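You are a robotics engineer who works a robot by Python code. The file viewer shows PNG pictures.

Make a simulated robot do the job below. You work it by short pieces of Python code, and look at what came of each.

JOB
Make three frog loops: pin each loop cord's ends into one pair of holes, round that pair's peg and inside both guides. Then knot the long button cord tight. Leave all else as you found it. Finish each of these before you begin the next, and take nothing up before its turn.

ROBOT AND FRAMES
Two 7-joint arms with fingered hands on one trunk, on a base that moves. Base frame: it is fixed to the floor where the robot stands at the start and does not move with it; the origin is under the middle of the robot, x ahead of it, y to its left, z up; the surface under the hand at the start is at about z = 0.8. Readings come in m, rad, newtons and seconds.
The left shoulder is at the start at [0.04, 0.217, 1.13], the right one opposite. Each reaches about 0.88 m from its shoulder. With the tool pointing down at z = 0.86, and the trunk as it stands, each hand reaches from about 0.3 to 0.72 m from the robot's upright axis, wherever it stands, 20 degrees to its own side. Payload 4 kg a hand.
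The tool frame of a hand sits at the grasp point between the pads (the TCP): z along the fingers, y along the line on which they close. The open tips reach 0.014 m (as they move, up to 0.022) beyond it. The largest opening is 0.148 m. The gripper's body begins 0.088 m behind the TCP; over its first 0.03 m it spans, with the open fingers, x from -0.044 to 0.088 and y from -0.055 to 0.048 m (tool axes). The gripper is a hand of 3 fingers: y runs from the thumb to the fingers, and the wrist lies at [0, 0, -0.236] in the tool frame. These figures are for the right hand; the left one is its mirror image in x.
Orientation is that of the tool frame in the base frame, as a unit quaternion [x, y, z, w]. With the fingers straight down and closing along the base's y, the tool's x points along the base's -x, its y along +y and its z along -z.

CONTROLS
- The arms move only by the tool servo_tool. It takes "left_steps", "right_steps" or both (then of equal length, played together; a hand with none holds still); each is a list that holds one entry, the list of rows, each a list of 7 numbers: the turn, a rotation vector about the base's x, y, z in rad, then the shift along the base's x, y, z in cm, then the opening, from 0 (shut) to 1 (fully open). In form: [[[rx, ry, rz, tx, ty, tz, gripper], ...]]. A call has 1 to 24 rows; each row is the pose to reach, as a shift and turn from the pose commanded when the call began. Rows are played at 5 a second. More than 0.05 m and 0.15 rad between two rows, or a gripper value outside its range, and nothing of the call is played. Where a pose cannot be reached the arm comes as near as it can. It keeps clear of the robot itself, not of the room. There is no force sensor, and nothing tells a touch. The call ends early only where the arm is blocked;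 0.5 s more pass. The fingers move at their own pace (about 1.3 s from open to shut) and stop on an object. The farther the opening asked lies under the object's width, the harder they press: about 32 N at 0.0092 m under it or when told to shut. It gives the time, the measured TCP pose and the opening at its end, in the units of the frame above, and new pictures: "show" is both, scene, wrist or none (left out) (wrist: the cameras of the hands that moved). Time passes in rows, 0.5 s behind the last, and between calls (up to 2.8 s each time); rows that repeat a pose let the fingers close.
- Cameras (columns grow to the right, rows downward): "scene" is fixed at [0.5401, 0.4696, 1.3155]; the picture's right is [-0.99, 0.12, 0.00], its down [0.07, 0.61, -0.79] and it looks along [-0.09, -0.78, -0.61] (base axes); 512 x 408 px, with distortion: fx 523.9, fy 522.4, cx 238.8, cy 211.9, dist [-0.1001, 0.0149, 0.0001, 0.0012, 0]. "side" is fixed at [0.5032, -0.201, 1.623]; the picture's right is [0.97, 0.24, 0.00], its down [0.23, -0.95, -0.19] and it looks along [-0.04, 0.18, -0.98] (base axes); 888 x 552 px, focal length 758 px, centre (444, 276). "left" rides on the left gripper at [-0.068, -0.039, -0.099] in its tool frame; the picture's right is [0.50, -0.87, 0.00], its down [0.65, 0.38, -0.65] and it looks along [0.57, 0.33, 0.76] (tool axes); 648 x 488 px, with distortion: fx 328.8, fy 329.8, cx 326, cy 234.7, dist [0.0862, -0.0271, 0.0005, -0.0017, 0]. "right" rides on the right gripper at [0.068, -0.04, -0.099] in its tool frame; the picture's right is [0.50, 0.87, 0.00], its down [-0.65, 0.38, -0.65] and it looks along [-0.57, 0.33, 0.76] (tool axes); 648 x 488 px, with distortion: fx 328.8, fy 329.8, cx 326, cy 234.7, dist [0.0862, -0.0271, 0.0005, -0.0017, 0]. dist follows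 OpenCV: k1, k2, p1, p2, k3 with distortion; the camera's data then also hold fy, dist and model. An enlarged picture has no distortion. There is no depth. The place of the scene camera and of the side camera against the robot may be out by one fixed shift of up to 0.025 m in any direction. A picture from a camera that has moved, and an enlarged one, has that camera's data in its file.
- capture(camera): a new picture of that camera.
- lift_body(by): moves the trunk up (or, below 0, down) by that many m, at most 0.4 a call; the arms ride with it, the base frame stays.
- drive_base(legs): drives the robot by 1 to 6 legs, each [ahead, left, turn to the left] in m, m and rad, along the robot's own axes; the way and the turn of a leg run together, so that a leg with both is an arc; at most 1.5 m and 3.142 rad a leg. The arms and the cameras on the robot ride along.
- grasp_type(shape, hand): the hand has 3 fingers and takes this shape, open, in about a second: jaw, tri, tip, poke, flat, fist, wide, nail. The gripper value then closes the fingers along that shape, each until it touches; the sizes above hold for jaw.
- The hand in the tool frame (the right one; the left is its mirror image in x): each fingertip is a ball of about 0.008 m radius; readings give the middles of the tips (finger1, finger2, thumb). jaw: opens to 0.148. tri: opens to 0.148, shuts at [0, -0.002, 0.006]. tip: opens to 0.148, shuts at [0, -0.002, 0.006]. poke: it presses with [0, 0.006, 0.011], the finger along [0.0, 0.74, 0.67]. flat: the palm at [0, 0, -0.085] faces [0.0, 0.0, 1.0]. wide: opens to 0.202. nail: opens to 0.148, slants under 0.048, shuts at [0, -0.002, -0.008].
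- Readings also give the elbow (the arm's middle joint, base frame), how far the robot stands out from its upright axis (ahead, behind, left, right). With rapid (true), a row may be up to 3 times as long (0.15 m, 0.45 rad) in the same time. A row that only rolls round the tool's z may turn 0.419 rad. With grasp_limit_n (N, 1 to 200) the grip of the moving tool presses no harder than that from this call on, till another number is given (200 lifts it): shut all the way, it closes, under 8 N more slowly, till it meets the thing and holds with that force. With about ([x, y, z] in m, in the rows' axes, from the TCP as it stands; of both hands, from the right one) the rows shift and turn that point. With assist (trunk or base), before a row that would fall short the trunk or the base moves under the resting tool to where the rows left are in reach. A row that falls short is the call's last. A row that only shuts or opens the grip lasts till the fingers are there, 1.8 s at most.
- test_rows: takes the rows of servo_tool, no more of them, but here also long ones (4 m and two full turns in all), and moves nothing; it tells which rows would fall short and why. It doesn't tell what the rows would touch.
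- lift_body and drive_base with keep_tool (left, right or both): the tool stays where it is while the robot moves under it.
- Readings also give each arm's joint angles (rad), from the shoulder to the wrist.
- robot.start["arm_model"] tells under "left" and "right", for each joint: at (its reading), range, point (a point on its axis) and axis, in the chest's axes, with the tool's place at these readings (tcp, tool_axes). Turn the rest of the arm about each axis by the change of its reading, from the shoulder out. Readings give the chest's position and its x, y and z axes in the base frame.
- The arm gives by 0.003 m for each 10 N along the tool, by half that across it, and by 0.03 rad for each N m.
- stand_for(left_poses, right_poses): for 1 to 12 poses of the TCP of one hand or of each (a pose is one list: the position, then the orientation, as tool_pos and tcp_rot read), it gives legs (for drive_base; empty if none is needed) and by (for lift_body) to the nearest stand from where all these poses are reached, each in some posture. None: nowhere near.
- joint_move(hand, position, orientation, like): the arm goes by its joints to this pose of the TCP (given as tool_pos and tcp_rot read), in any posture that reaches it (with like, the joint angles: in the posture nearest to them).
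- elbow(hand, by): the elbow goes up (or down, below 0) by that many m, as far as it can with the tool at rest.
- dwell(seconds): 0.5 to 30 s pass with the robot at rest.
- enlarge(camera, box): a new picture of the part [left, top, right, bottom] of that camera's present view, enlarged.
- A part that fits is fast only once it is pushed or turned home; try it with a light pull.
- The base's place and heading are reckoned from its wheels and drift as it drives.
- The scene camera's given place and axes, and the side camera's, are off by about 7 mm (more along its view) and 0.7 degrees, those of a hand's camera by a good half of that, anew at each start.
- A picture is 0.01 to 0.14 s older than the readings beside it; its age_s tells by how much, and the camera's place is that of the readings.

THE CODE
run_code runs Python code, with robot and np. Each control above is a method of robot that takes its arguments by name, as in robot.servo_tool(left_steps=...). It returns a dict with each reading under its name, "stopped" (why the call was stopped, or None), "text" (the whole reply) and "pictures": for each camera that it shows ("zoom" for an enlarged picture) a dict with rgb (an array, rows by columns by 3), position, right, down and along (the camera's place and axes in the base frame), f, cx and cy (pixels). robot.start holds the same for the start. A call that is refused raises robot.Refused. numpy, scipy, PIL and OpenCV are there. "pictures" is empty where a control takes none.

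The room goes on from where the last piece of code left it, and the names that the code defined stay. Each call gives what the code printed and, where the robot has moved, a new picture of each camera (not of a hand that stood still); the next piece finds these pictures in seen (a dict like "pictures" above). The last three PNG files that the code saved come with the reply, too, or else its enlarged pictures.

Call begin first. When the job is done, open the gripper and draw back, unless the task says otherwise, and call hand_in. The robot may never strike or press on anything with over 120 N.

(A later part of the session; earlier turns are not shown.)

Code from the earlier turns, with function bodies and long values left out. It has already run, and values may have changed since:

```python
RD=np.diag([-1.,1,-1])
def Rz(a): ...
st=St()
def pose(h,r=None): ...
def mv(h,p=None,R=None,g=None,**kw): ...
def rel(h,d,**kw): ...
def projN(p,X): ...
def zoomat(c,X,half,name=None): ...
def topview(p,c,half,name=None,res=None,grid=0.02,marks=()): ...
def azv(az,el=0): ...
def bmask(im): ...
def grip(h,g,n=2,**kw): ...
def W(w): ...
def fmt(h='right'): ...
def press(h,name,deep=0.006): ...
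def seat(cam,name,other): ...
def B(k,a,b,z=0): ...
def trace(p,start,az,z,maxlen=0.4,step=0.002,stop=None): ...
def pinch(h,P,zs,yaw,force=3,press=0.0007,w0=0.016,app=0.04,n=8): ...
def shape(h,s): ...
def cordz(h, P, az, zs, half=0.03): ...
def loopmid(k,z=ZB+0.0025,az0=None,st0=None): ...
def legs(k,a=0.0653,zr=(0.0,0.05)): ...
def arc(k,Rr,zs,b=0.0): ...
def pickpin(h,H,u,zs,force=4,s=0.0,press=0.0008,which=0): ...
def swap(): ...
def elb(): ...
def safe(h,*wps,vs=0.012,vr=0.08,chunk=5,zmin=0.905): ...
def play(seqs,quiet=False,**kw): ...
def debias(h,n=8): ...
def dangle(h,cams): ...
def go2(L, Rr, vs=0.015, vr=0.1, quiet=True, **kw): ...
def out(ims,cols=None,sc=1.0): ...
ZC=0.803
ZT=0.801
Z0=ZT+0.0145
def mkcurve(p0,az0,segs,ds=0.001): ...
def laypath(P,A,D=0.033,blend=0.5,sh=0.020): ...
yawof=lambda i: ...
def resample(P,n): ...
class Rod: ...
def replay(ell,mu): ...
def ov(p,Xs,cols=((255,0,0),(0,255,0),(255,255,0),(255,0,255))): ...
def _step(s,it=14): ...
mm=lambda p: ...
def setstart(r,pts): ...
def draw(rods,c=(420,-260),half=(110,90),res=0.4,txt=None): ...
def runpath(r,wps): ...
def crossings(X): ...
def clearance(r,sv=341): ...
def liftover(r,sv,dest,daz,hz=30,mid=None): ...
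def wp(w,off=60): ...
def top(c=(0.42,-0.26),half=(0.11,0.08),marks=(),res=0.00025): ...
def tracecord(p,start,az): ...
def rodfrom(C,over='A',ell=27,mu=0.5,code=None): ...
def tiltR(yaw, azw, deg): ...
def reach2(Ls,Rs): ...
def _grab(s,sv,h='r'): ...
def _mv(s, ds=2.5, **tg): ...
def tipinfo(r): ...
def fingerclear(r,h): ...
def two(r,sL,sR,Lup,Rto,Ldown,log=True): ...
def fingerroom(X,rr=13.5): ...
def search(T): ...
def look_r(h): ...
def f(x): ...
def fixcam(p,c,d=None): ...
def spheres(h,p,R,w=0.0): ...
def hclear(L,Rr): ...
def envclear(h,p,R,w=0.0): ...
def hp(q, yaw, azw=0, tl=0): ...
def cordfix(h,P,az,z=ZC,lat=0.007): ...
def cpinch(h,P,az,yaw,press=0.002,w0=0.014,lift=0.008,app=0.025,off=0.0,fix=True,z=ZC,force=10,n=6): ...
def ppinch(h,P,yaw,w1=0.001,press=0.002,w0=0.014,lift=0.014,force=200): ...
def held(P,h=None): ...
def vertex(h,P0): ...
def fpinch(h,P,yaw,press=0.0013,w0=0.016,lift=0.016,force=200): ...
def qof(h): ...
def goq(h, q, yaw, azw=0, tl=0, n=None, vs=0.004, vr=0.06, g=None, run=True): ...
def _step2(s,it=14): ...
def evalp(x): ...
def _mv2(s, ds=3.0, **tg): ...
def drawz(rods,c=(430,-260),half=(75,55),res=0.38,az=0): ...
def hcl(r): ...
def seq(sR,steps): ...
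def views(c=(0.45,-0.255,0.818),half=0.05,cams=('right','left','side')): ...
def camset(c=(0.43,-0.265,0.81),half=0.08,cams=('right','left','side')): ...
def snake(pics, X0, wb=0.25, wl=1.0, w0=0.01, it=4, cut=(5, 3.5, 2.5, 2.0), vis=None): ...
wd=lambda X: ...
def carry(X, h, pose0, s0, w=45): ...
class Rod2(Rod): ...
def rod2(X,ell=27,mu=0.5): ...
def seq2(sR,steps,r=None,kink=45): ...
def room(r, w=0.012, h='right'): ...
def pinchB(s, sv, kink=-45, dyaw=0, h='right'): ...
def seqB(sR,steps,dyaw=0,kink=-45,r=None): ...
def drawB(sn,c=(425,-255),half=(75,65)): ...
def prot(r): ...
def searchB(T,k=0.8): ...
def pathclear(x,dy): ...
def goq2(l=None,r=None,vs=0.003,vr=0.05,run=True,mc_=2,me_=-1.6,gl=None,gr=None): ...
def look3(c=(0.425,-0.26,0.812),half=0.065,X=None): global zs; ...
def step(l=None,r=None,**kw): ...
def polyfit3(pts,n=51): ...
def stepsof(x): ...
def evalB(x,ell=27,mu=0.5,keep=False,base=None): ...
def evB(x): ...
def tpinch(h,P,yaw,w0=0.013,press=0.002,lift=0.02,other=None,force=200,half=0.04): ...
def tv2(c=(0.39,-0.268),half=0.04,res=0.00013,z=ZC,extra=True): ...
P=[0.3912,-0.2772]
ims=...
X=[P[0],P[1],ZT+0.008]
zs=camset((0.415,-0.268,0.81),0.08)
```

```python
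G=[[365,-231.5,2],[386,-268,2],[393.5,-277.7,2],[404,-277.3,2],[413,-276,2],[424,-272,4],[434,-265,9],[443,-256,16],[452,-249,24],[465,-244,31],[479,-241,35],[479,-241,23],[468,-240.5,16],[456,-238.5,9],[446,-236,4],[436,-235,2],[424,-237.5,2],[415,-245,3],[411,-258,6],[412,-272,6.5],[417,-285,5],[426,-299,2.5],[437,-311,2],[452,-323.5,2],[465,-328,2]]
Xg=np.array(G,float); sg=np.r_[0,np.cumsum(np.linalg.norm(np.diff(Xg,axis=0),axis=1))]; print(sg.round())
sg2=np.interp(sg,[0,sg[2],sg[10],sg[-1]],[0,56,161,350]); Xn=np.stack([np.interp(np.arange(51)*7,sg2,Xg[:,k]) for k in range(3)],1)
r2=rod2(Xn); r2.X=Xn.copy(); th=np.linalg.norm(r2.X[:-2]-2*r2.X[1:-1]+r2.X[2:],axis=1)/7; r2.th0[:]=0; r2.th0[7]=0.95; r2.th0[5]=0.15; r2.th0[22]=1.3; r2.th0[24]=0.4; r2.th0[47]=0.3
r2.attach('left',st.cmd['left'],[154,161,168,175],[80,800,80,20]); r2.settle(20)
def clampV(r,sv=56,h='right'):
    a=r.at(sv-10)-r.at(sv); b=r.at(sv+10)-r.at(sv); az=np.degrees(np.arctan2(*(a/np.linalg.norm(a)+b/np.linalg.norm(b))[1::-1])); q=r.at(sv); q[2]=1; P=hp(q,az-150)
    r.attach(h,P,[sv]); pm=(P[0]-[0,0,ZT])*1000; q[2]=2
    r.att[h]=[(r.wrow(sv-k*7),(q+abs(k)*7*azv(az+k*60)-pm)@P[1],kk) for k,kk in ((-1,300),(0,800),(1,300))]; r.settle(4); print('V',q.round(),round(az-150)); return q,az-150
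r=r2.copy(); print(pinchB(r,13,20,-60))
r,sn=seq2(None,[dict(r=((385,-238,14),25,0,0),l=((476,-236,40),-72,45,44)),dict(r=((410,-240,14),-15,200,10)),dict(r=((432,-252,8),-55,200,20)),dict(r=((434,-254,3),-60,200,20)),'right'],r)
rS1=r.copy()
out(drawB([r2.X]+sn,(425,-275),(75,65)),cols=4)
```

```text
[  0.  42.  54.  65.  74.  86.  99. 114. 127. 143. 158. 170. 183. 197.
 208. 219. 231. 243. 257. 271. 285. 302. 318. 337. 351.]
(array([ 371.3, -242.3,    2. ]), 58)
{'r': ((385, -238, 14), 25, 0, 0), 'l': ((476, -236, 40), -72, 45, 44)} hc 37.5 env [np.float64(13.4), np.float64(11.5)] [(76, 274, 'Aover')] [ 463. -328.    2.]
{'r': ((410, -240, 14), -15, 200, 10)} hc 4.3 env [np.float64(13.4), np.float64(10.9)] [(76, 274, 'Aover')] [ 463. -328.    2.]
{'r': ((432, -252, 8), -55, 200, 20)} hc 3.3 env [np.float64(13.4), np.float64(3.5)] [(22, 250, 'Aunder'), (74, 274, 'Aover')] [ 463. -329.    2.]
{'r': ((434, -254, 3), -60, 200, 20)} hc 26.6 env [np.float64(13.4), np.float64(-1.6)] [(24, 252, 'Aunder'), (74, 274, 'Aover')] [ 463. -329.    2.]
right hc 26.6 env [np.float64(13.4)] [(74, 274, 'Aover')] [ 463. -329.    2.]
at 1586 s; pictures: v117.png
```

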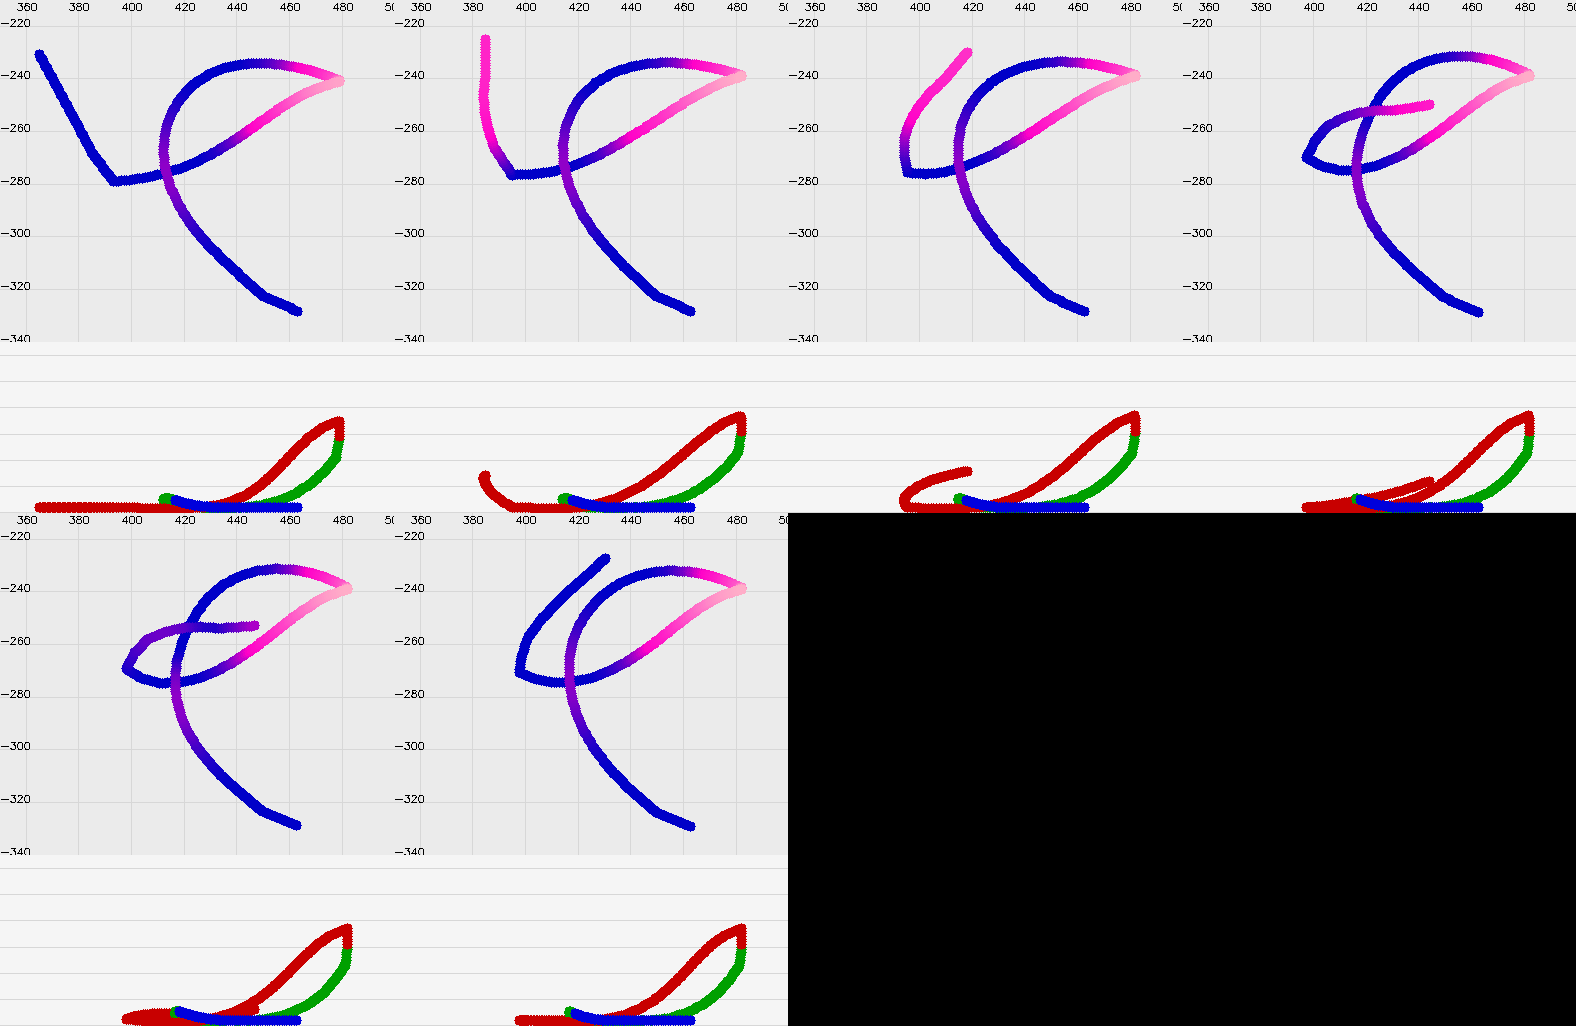

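```python
def trial(kinks,mu=0.5,show=True):
    r=r2.copy(); r.mu=mu
    for sv,a in kinks.items(): r.th0[sv//7-1]=np.radians(a)
    pinchB(r,13,0,-60); sn=[]
    for s_ in [dict(r=((385,-238,14),20,0,0),l=((470,-232,38),-72,45,44)),dict(r=((410,-238,16),-20,200,15)),dict(r=((432,-250,10),-60,200,25),l=((460,-226,34),-55,45,44)),dict(r=((436,-254,3),-65,200,25))]: r.go(4,**s_)
    sn.append(r.X.copy()); r.let('right'); sn.append(r.X.copy()); print(kinks,'S1',crossings(r.X))
    q,yw=clampV(r)
    for s_ in [dict(r=((q[0]+6,q[1]+6,1),yw-25,0,0),l=((466,-240,44),-60,45,44)),dict(r=((416,-266,1),yw-55,0,0)),dict(r=((420,-266,1),yw-65,0,0),l=((462,-224,24),-30,40,40))]:
        r.go(4,**s_); print('   hc',r.minc,crossings(r.X))
    sn.append(r.X.copy()); r.let('right'); sn.append(r.X.copy()); print('  S2',prot(r)); r.let('left'); sn.append(r.X.copy()); print('  both',prot(r)); return sn
sn=[]
for k in ({},{42:50},{28:55},{70:55}): sn+=trial(k)
out(draw(sn,(430,-265),(65,65),0.36),cols=5)
```

```text
{} S1 [(30, 246, 'Aunder'), (74, 274, 'Aover')]
V [ 395. -269.    2.] -136
   hc -8.9 [(74, 274, 'Aover')]
   hc -32.1 [(76, 274, 'Aover')]
   hc -4.6 [(78, 274, 'Aover')]
  S2 (False, 0, 4.7)
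  both (False, 0, 5.0)
{42: 50} S1 [(32, 248, 'Aunder'), (74, 272, 'Aover')]
V [ 396. -266.    2.] -135
   hc -5.6 [(32, 246, 'Aunder'), (74, 272, 'Aover')]
   hc -29.7 [(6, 142, 'Aover'), (40, 250, 'Aunder'), (76, 274, 'Aover')]
   hc -6.4 [(18, 122, 'Aover'), (40, 250, 'Aunder'), (80, 274, 'Aover')]
  S2 (True, 2, 2.6)
  both (False, 0, 10.8)
{28: 55} S1 [(26, 242, 'Aunder'), (74, 274, 'Aover')]
V [ 396. -267.    2.] -134
   hc -6.3 [(26, 236, 'Aunder'), (76, 274, 'Aover')]
   hc -31.5 [(26, 234, 'Aunder'), (76, 274, 'Aover')]
   hc -6.6 [(8, 136, 'Aover'), (30, 238, 'Aunder'), (78, 274, 'Aover')]
  S2 (False, 0, 16.2)
  both (False, 0, 20.0)
{70: 55} S1 [(8, 114, 'Aunder'), (34, 250, 'Aunder'), (76, 274, 'Aover')]
V [ 398. -269.    2.] -152
   hc -33.4 [(8, 114, 'Aunder'), (36, 250, 'Aunder'), (78, 272, 'Aover')]
   hc -27.4 [(18, 114, 'Aunder'), (38, 252, 'Aunder'), (80, 270, 'Aover')]
   hc -3.3 [(26, 112, 'Aunder'), (40, 252, 'Aunder'), (82, 270, 'Aover')]
  S2 (False, 0, 10.4)
  both (False, 0, 7.2)
at 1586 s; pictures: v118.png
```

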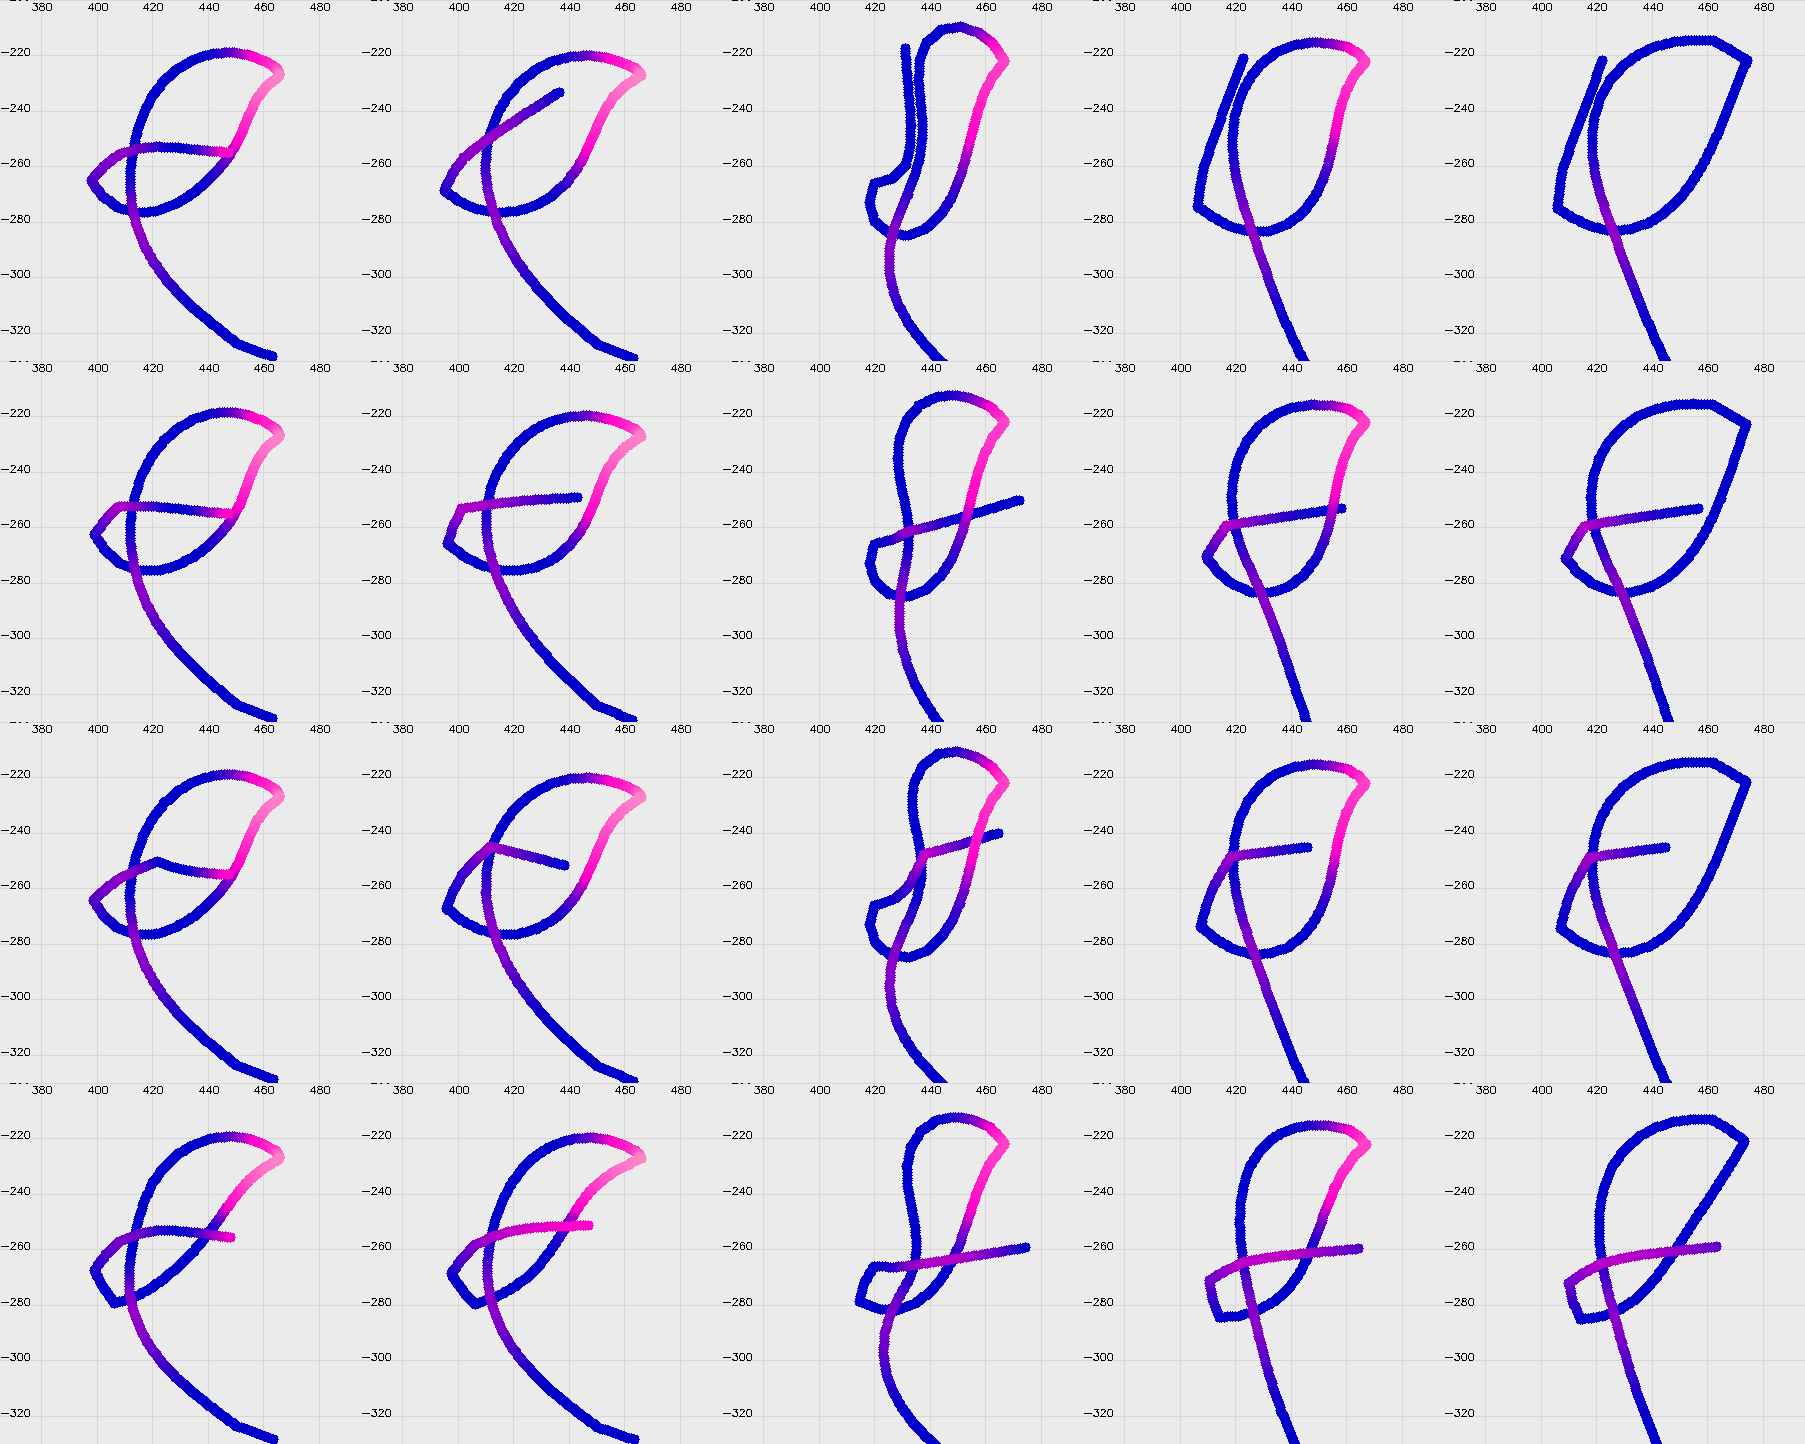

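```python
r=r2.copy(); q,yw=clampV(r); sn=[r.X.copy()]
for s_ in [dict(r=((382,-280,1),yw,0,0),l=((466,-242,34),-72,45,44)),dict(r=((366,-284,1),yw,0,0),l=((456,-248,26),-72,45,44))]:
    r.go(3,**s_); print(r.minc,crossings(r.X)); sn.append(r.X.copy())
r.let('right'); sn.append(r.X.copy()); print(crossings(r.X))
r.go(3,l=((460,-262,18),-80,45,40)); sn.append(r.X.copy()); print(crossings(r.X))
out(draw(sn,(410,-270),(80,70),0.42),cols=5)
```

```text
V [ 393. -279.    2.] -83
35.8 [(76, 274, 'Aover')]
39.2 [(76, 274, 'Aover')]
[(76, 274, 'Aover')]
[(76, 274, 'Aover')]
at 1586 s; pictures: v119.png
```

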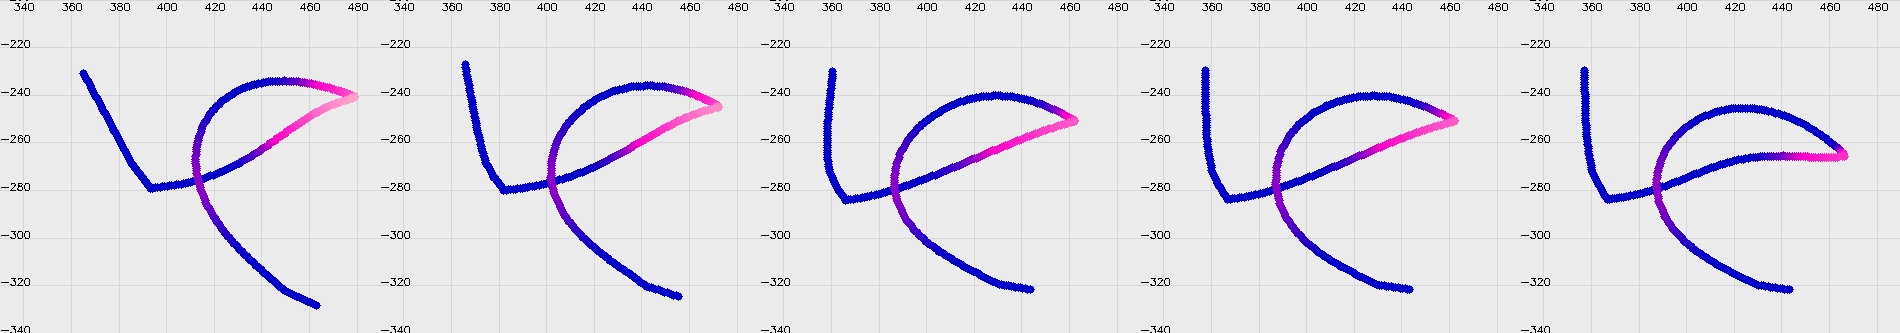

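```python
goq2(r=((371.5,-243,22),60,0,0),vs=0.008)
a=zoomat('right',wd([372,-245,2]),0.035); b=zoomat('left',wd([375,-250,2]),0.045)
out([topview(a,(0.375,-0.25,ZC),0.035,grid=0.01,res=0.00012),topview(b,(0.375,-0.25,ZC),0.035,grid=0.01,res=0.00012),a['rgb']],cols=3)
```

```text
n 8 hand clear 40.5 (2, 4) env {'right': 19.5} every row is in reach
{'right': [0.5, 1.1, 1.3]}
at 1592 s; pictures: scene, right, side, v120.png
```

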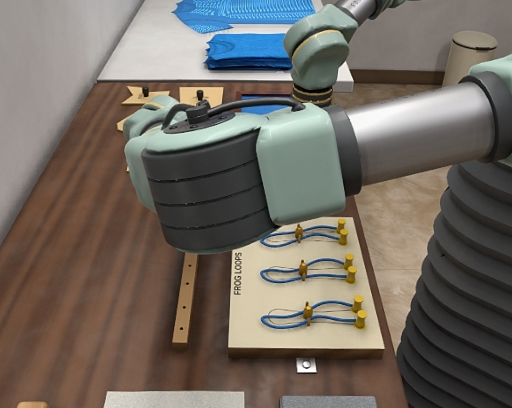

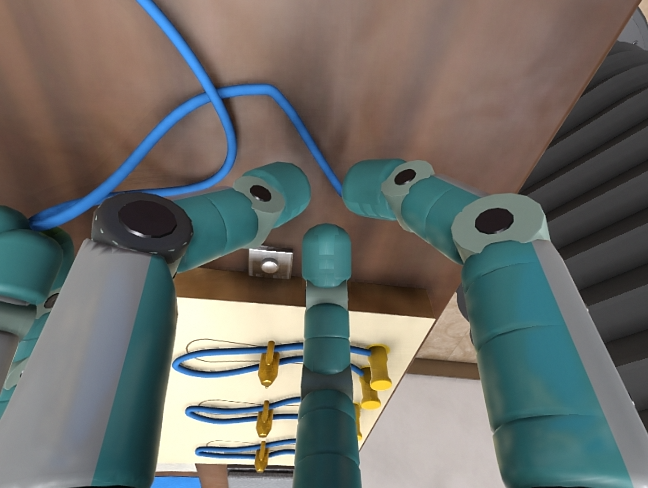

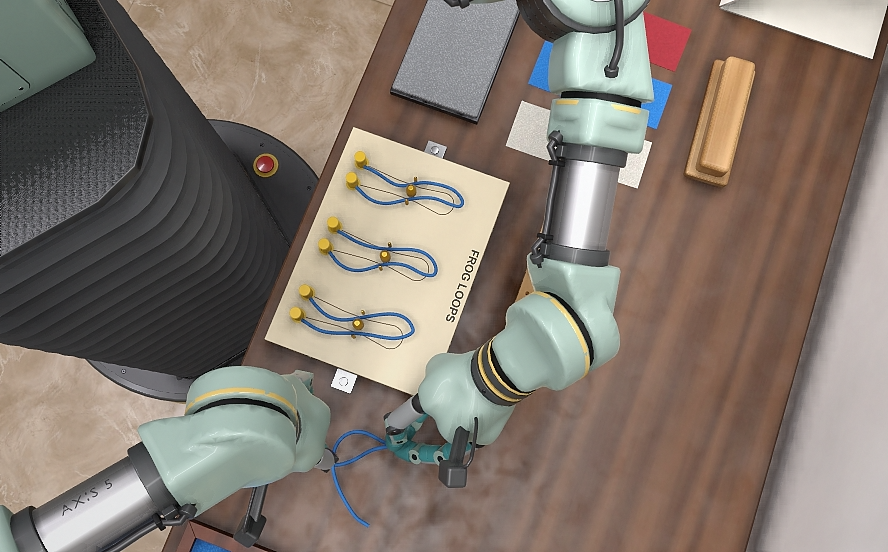

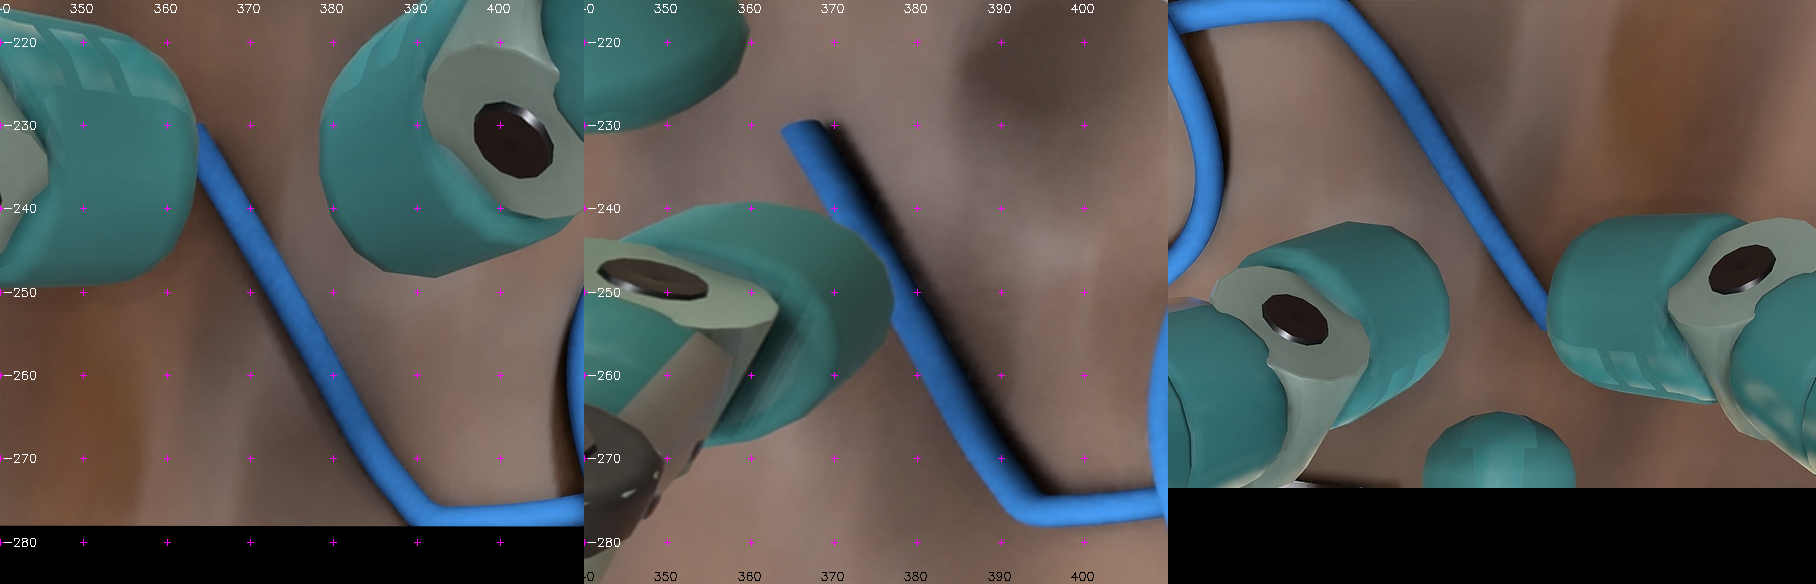

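```python
def tpinch(h,P,yaw,w0=0.016,press=0.0013,lift=0.018,force=200,half=0.04,vl=0.005):
    o='left' if h=='right' else 'right'; X=[P[0],P[1],ZT+0.003]
    c_=hclear(*[(*hp((P[0]*1000,P[1]*1000,0),yaw),w0) if k==h else (*st.cmd[k],st.g[k]*0.148) for k in ('left','right')]); print(c_); assert c_[0]>2
    mv(h,[P[0],P[1],Z0+0.008],Rz(yaw)@RD,g=W(w0),vs=0.006,quiet=True,grasp_limit_n=force)
    mv(h,[P[0],P[1],Z0-press],vs=0.003,quiet=True); print(pose(h)[0].round(4),fmt(h)); ims=[zoomat(h,X,0.03)['rgb']]
    grip(h,0,n=4); print(pose(h)[0].round(4),fmt(h))
    rel(h,[0,0,lift+press],vs=vl,quiet=True); print(pose(h)[0].round(4),fmt(h)); X[2]+=lift/2
    return ims+[zoomat(h,X,0.05)['rgb'],zoomat(o,X,half)['rgb']]
out(tpinch('right',[0.3697,-0.2420],59),cols=3)
```

```text
(np.float64(43.7), 2, 5)
[ 0.3695 -0.2413  0.8158] r [15.4 16.5 15.9] z [6.1 6.  6.2] w 15.5
[ 0.3704 -0.2413  0.8169] r [5.4 6.7 3.6] z [7.  7.5 6.9] w 0.0
[ 0.3691 -0.2421  0.8327] r [6.  6.7 5.4] z [5.7 7.5 6.4] w 0.0
at 1600 s; pictures: scene, right, side, v121.png
```

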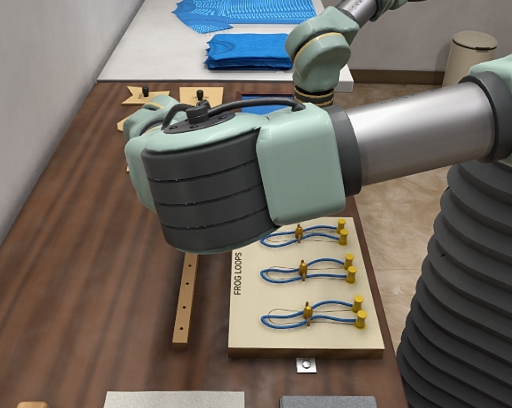

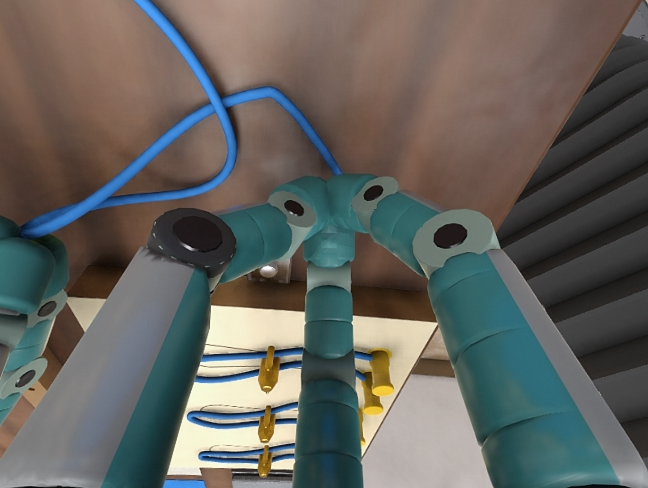

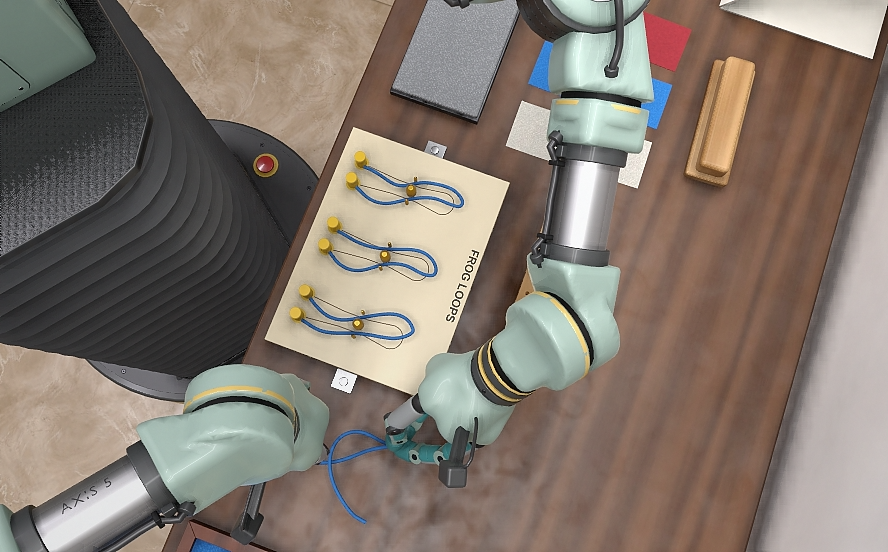

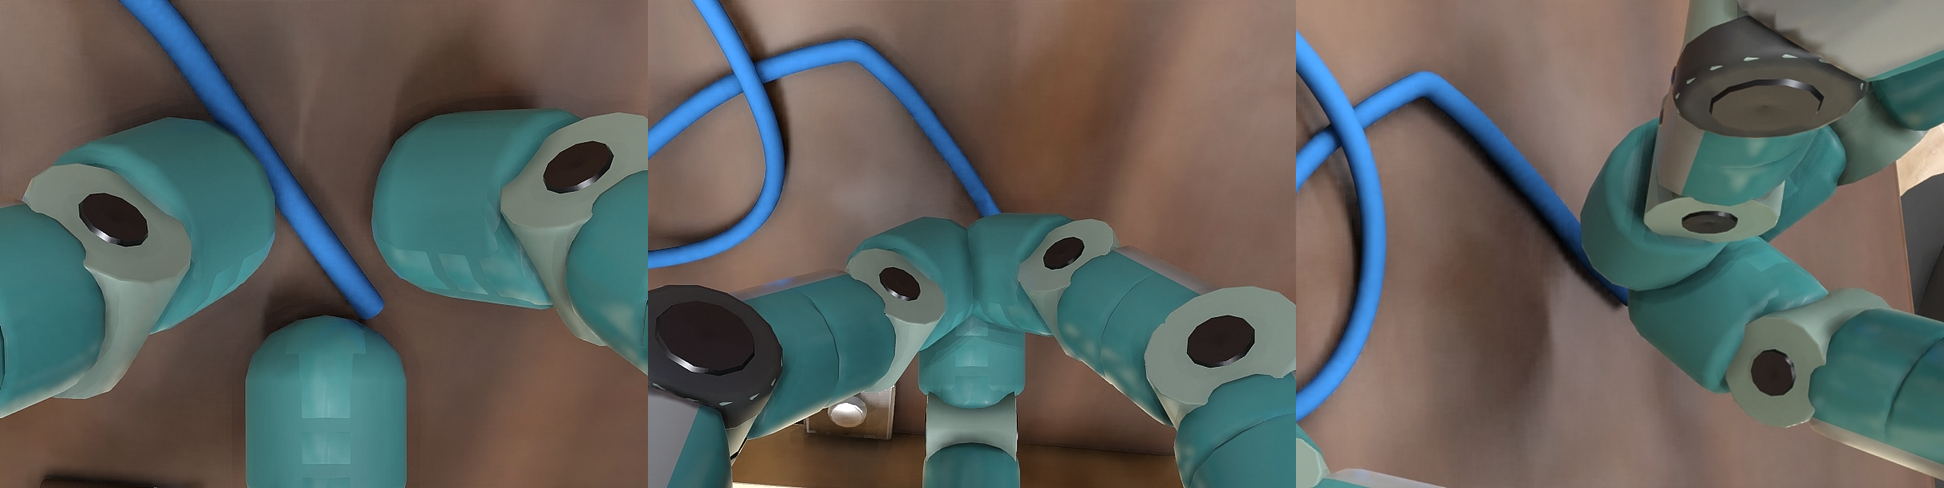

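```python
grip('right',W(0.016),n=3)
goq2(r=((345,-285,75),59,0,0),vs=0.008)
print(hclear((*st.cmd['left'],0),(*st.cmd['right'],0.148)),envclear('right',*st.cmd['right'],0.148))
ims=[]
for sh in ('tip','nail'):
    r_=robot.grasp_type(shape=sh,hand='right'); st.r=r_; st.g['right']=1.0; print(sh,np.round(np.array(r_['right_fingertips'])*1000).tolist())
    for w in (0.04,0.02,0.012,0.005,0):
        grip('right',W(w),n=3,grasp_limit_n=5); print(' ',w,np.round(np.array(st.r['right_fingertips'])*1000,1).tolist(),round(st.r['right_grip_width']*1000,1))
        if w in (0.012,0): ims+=[zoomat('right',st.cmd['right'][0],0.035)['rgb'],zoomat('left',st.cmd['right'][0],0.035)['rgb']]
out(ims,cols=4)
```

```text
n 10 hand clear 46.9 (2, 4) env {'right': 23.0} every row is in reach
{'right': [-1.3, 0.8, 0.6]}
(np.float64(90.0), 2, 0) (np.float64(56.5), 17)
tip [[70.0, 40.0, 6.0], [-70.0, 41.0, 5.0], [-0.0, -82.0, 6.0]]
  0.04 [[23.3, 13.5, 5.3], [-22.8, 12.9, 6.1], [-0.4, -28.2, 5.7]] 40.3
  0.02 [[15.1, 8.4, 6.4], [-14.9, 7.4, 6.2], [0.1, -17.7, 6.2]] 18.9
  0.012 [[12.1, 7.2, 6.4], [-12.2, 6.6, 5.8], [-0.5, -14.3, 6.4]] 10.7
  0.005 [[8.8, 5.3, 5.6], [-9.0, 5.0, 6.6], [0.0, -11.4, 6.4]] 4.6
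  0 [[5.7, 3.3, 6.7], [-5.7, 3.0, 6.5], [-0.1, -7.5, 6.7]] 0.0
nail [[65.0, 39.0, 8.0], [-66.0, 38.0, 9.0], [-1.0, -79.0, 7.0]]
  0.04 [[24.2, 14.3, -8.5], [-23.6, 13.9, -7.6], [-0.2, -28.8, -8.5]] 39.5
  0.02 [[15.1, 9.0, -8.3], [-14.8, 8.5, -7.8], [0.3, -18.6, -7.4]] 20.0
  0.012 [[10.7, 7.6, -7.9], [-12.2, 6.6, -7.6], [-0.4, -13.9, -8.3]] 11.7
  0.005 [[7.5, 5.6, -9.0], [-9.2, 5.2, -9.6], [0.5, -9.9, -8.7]] 5.8
  0 [[5.5, 4.8, -7.2], [-6.0, 2.9, -8.0], [-0.7, -6.8, -7.2]] 0.0
scale 0.752
at 1629 s; pictures: scene, right, side, v122.png
```

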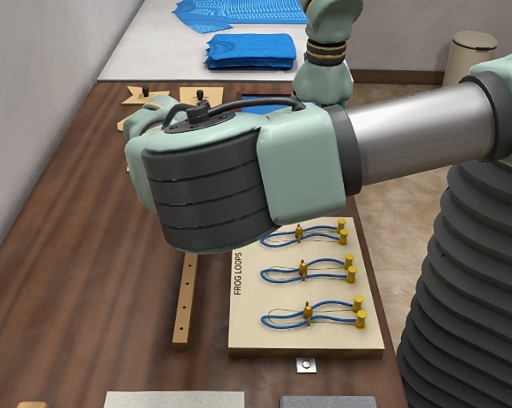

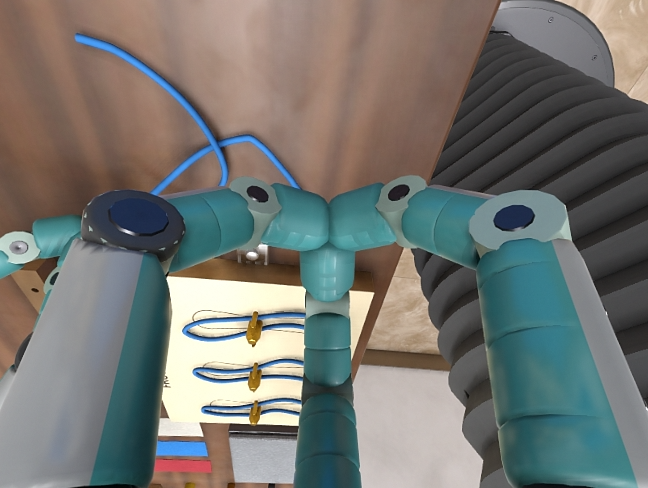

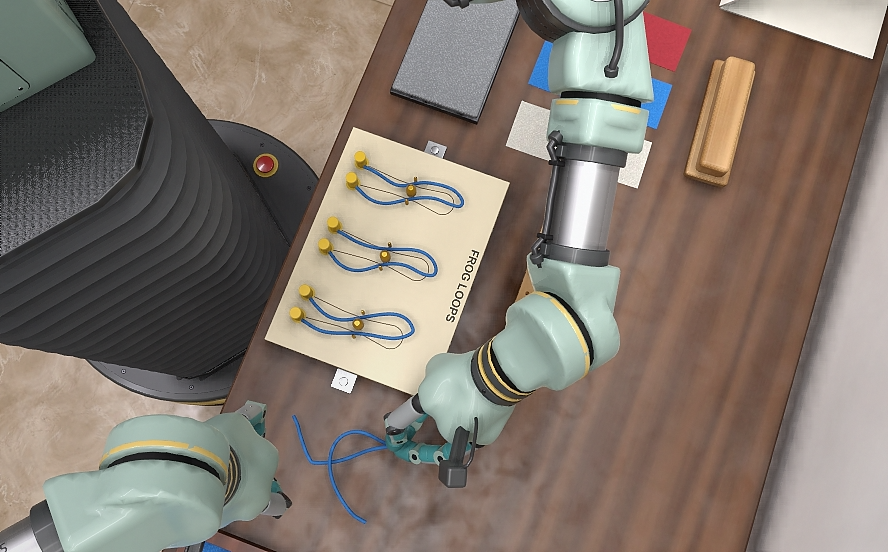

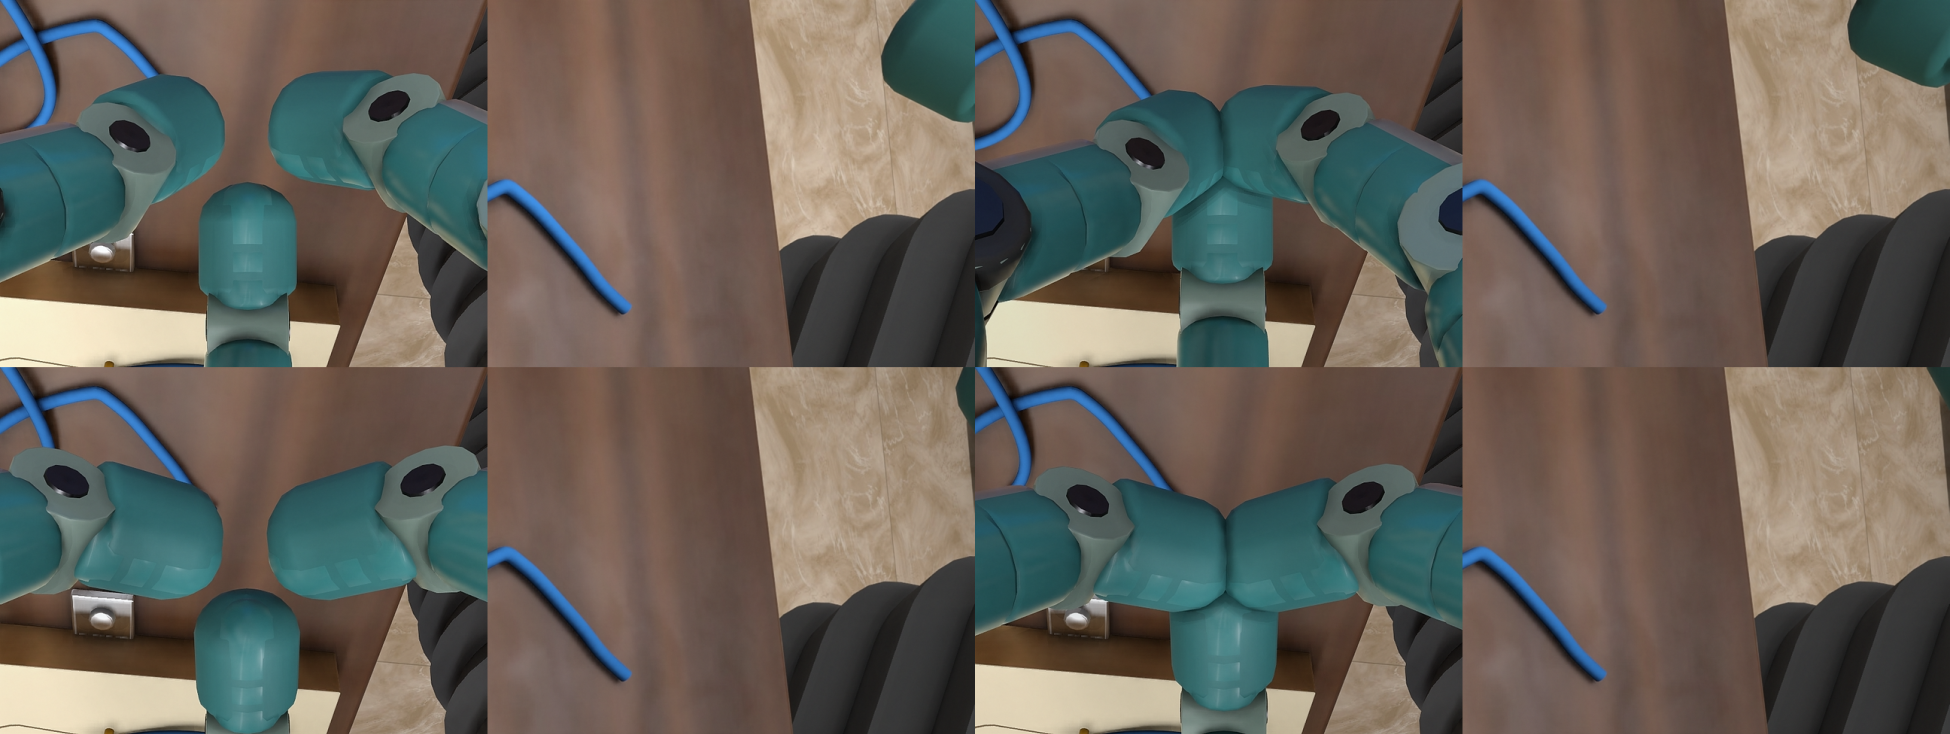

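```python
grip('right',W(0.014),n=3)
mv('right',[0.366,-0.246,ZT+0.022],vs=0.008,quiet=True)
a=zoomat('right',wd([368,-245,2]),0.035); b=zoomat('left',wd([372,-250,2]),0.045)
out([topview(a,(0.372,-0.25,ZC),0.035,grid=0.01,res=0.00012),topview(b,(0.372,-0.25,ZC),0.035,grid=0.01,res=0.00012),b['rgb']],cols=3)
```

```text
at 1636 s; pictures: scene, right, side, v123.png
```

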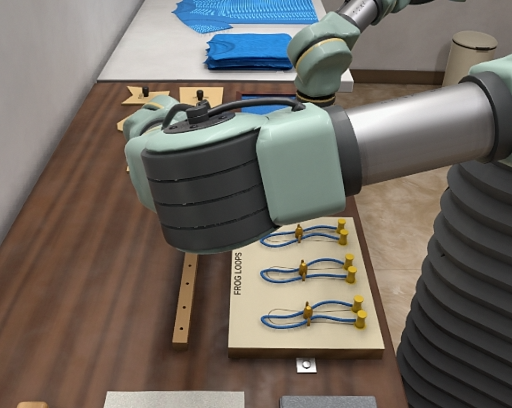

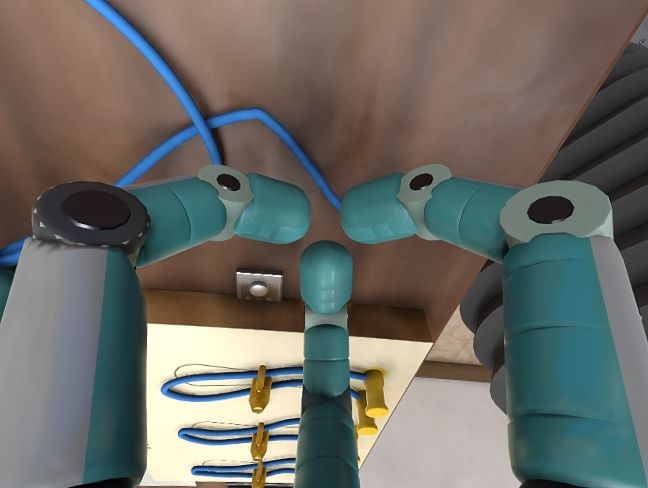

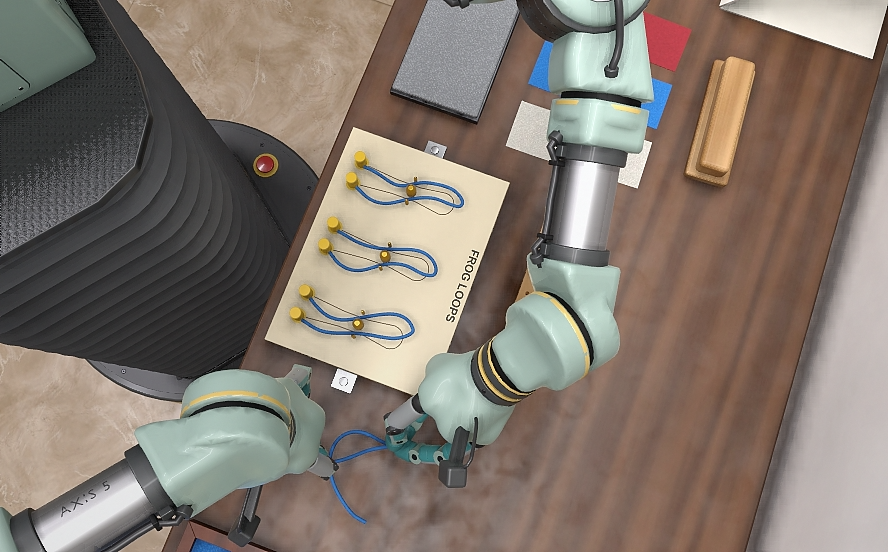

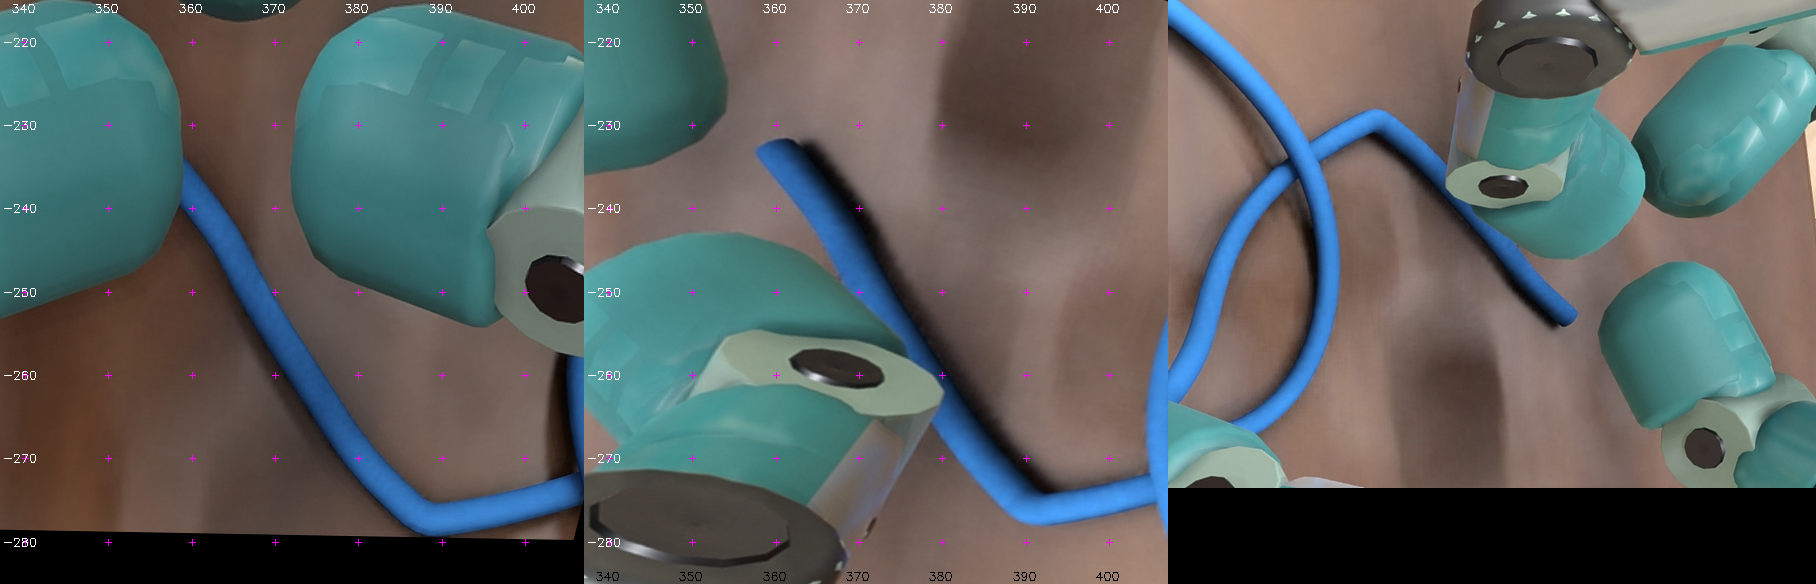

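```python
P=[0.3665,-0.2472]
for z in (0.008,0.004,0.002,0.0005,-0.001):
    mv('right',[P[0],P[1],ZT+z],vs=0.004,quiet=True,grasp_limit_n=5); zz=pose('right')[0][2]; print(z,round(zz-ZT,4),fmt('right'))
    if zz-ZT-z>0.0016: break
X=[P[0],P[1],ZT+0.004]; ims=[zoomat('right',X,0.03),zoomat('left',X,0.035)]
grip('right',0,n=5,grasp_limit_n=5); print(pose('right')[0].round(4),fmt('right')); ims+=[zoomat('left',X,0.035)]
rel('right',[0,0,0.018],vs=0.006,quiet=True); print(pose('right')[0].round(4),fmt('right')); X[2]+=0.008
out(ims+[zoomat('right',X,0.05),zoomat('left',X,0.04)],cols=3)
```

```text
0.008 0.0086 r [14.5 14.  15.2] z [-7.7 -7.5 -7.9] w 14.1
0.004 0.005 r [14.5 14.  15.2] z [-7.7 -7.5 -7.9] w 14.1
0.002 0.0023 r [14.5 14.  15.2] z [-7.7 -7.5 -7.9] w 14.1
0.0005 0.0003 r [14.5 14.  15.2] z [-7.7 -7.5 -7.9] w 14.1
-0.001 -0.0021 r [14.5 14.  15.2] z [-7.7 -7.5 -7.9] w 14.1
[ 0.367  -0.247   0.8017] r [7.9 7.6 6.6] z [-6.2 -5.7 -7.7] w 0.0
[ 0.365  -0.247   0.8172] r [7.9 7.6 6.6] z [-6.2 -5.7 -7.7] w 0.0
at 1648 s; pictures: scene, right, side, v124.png
```

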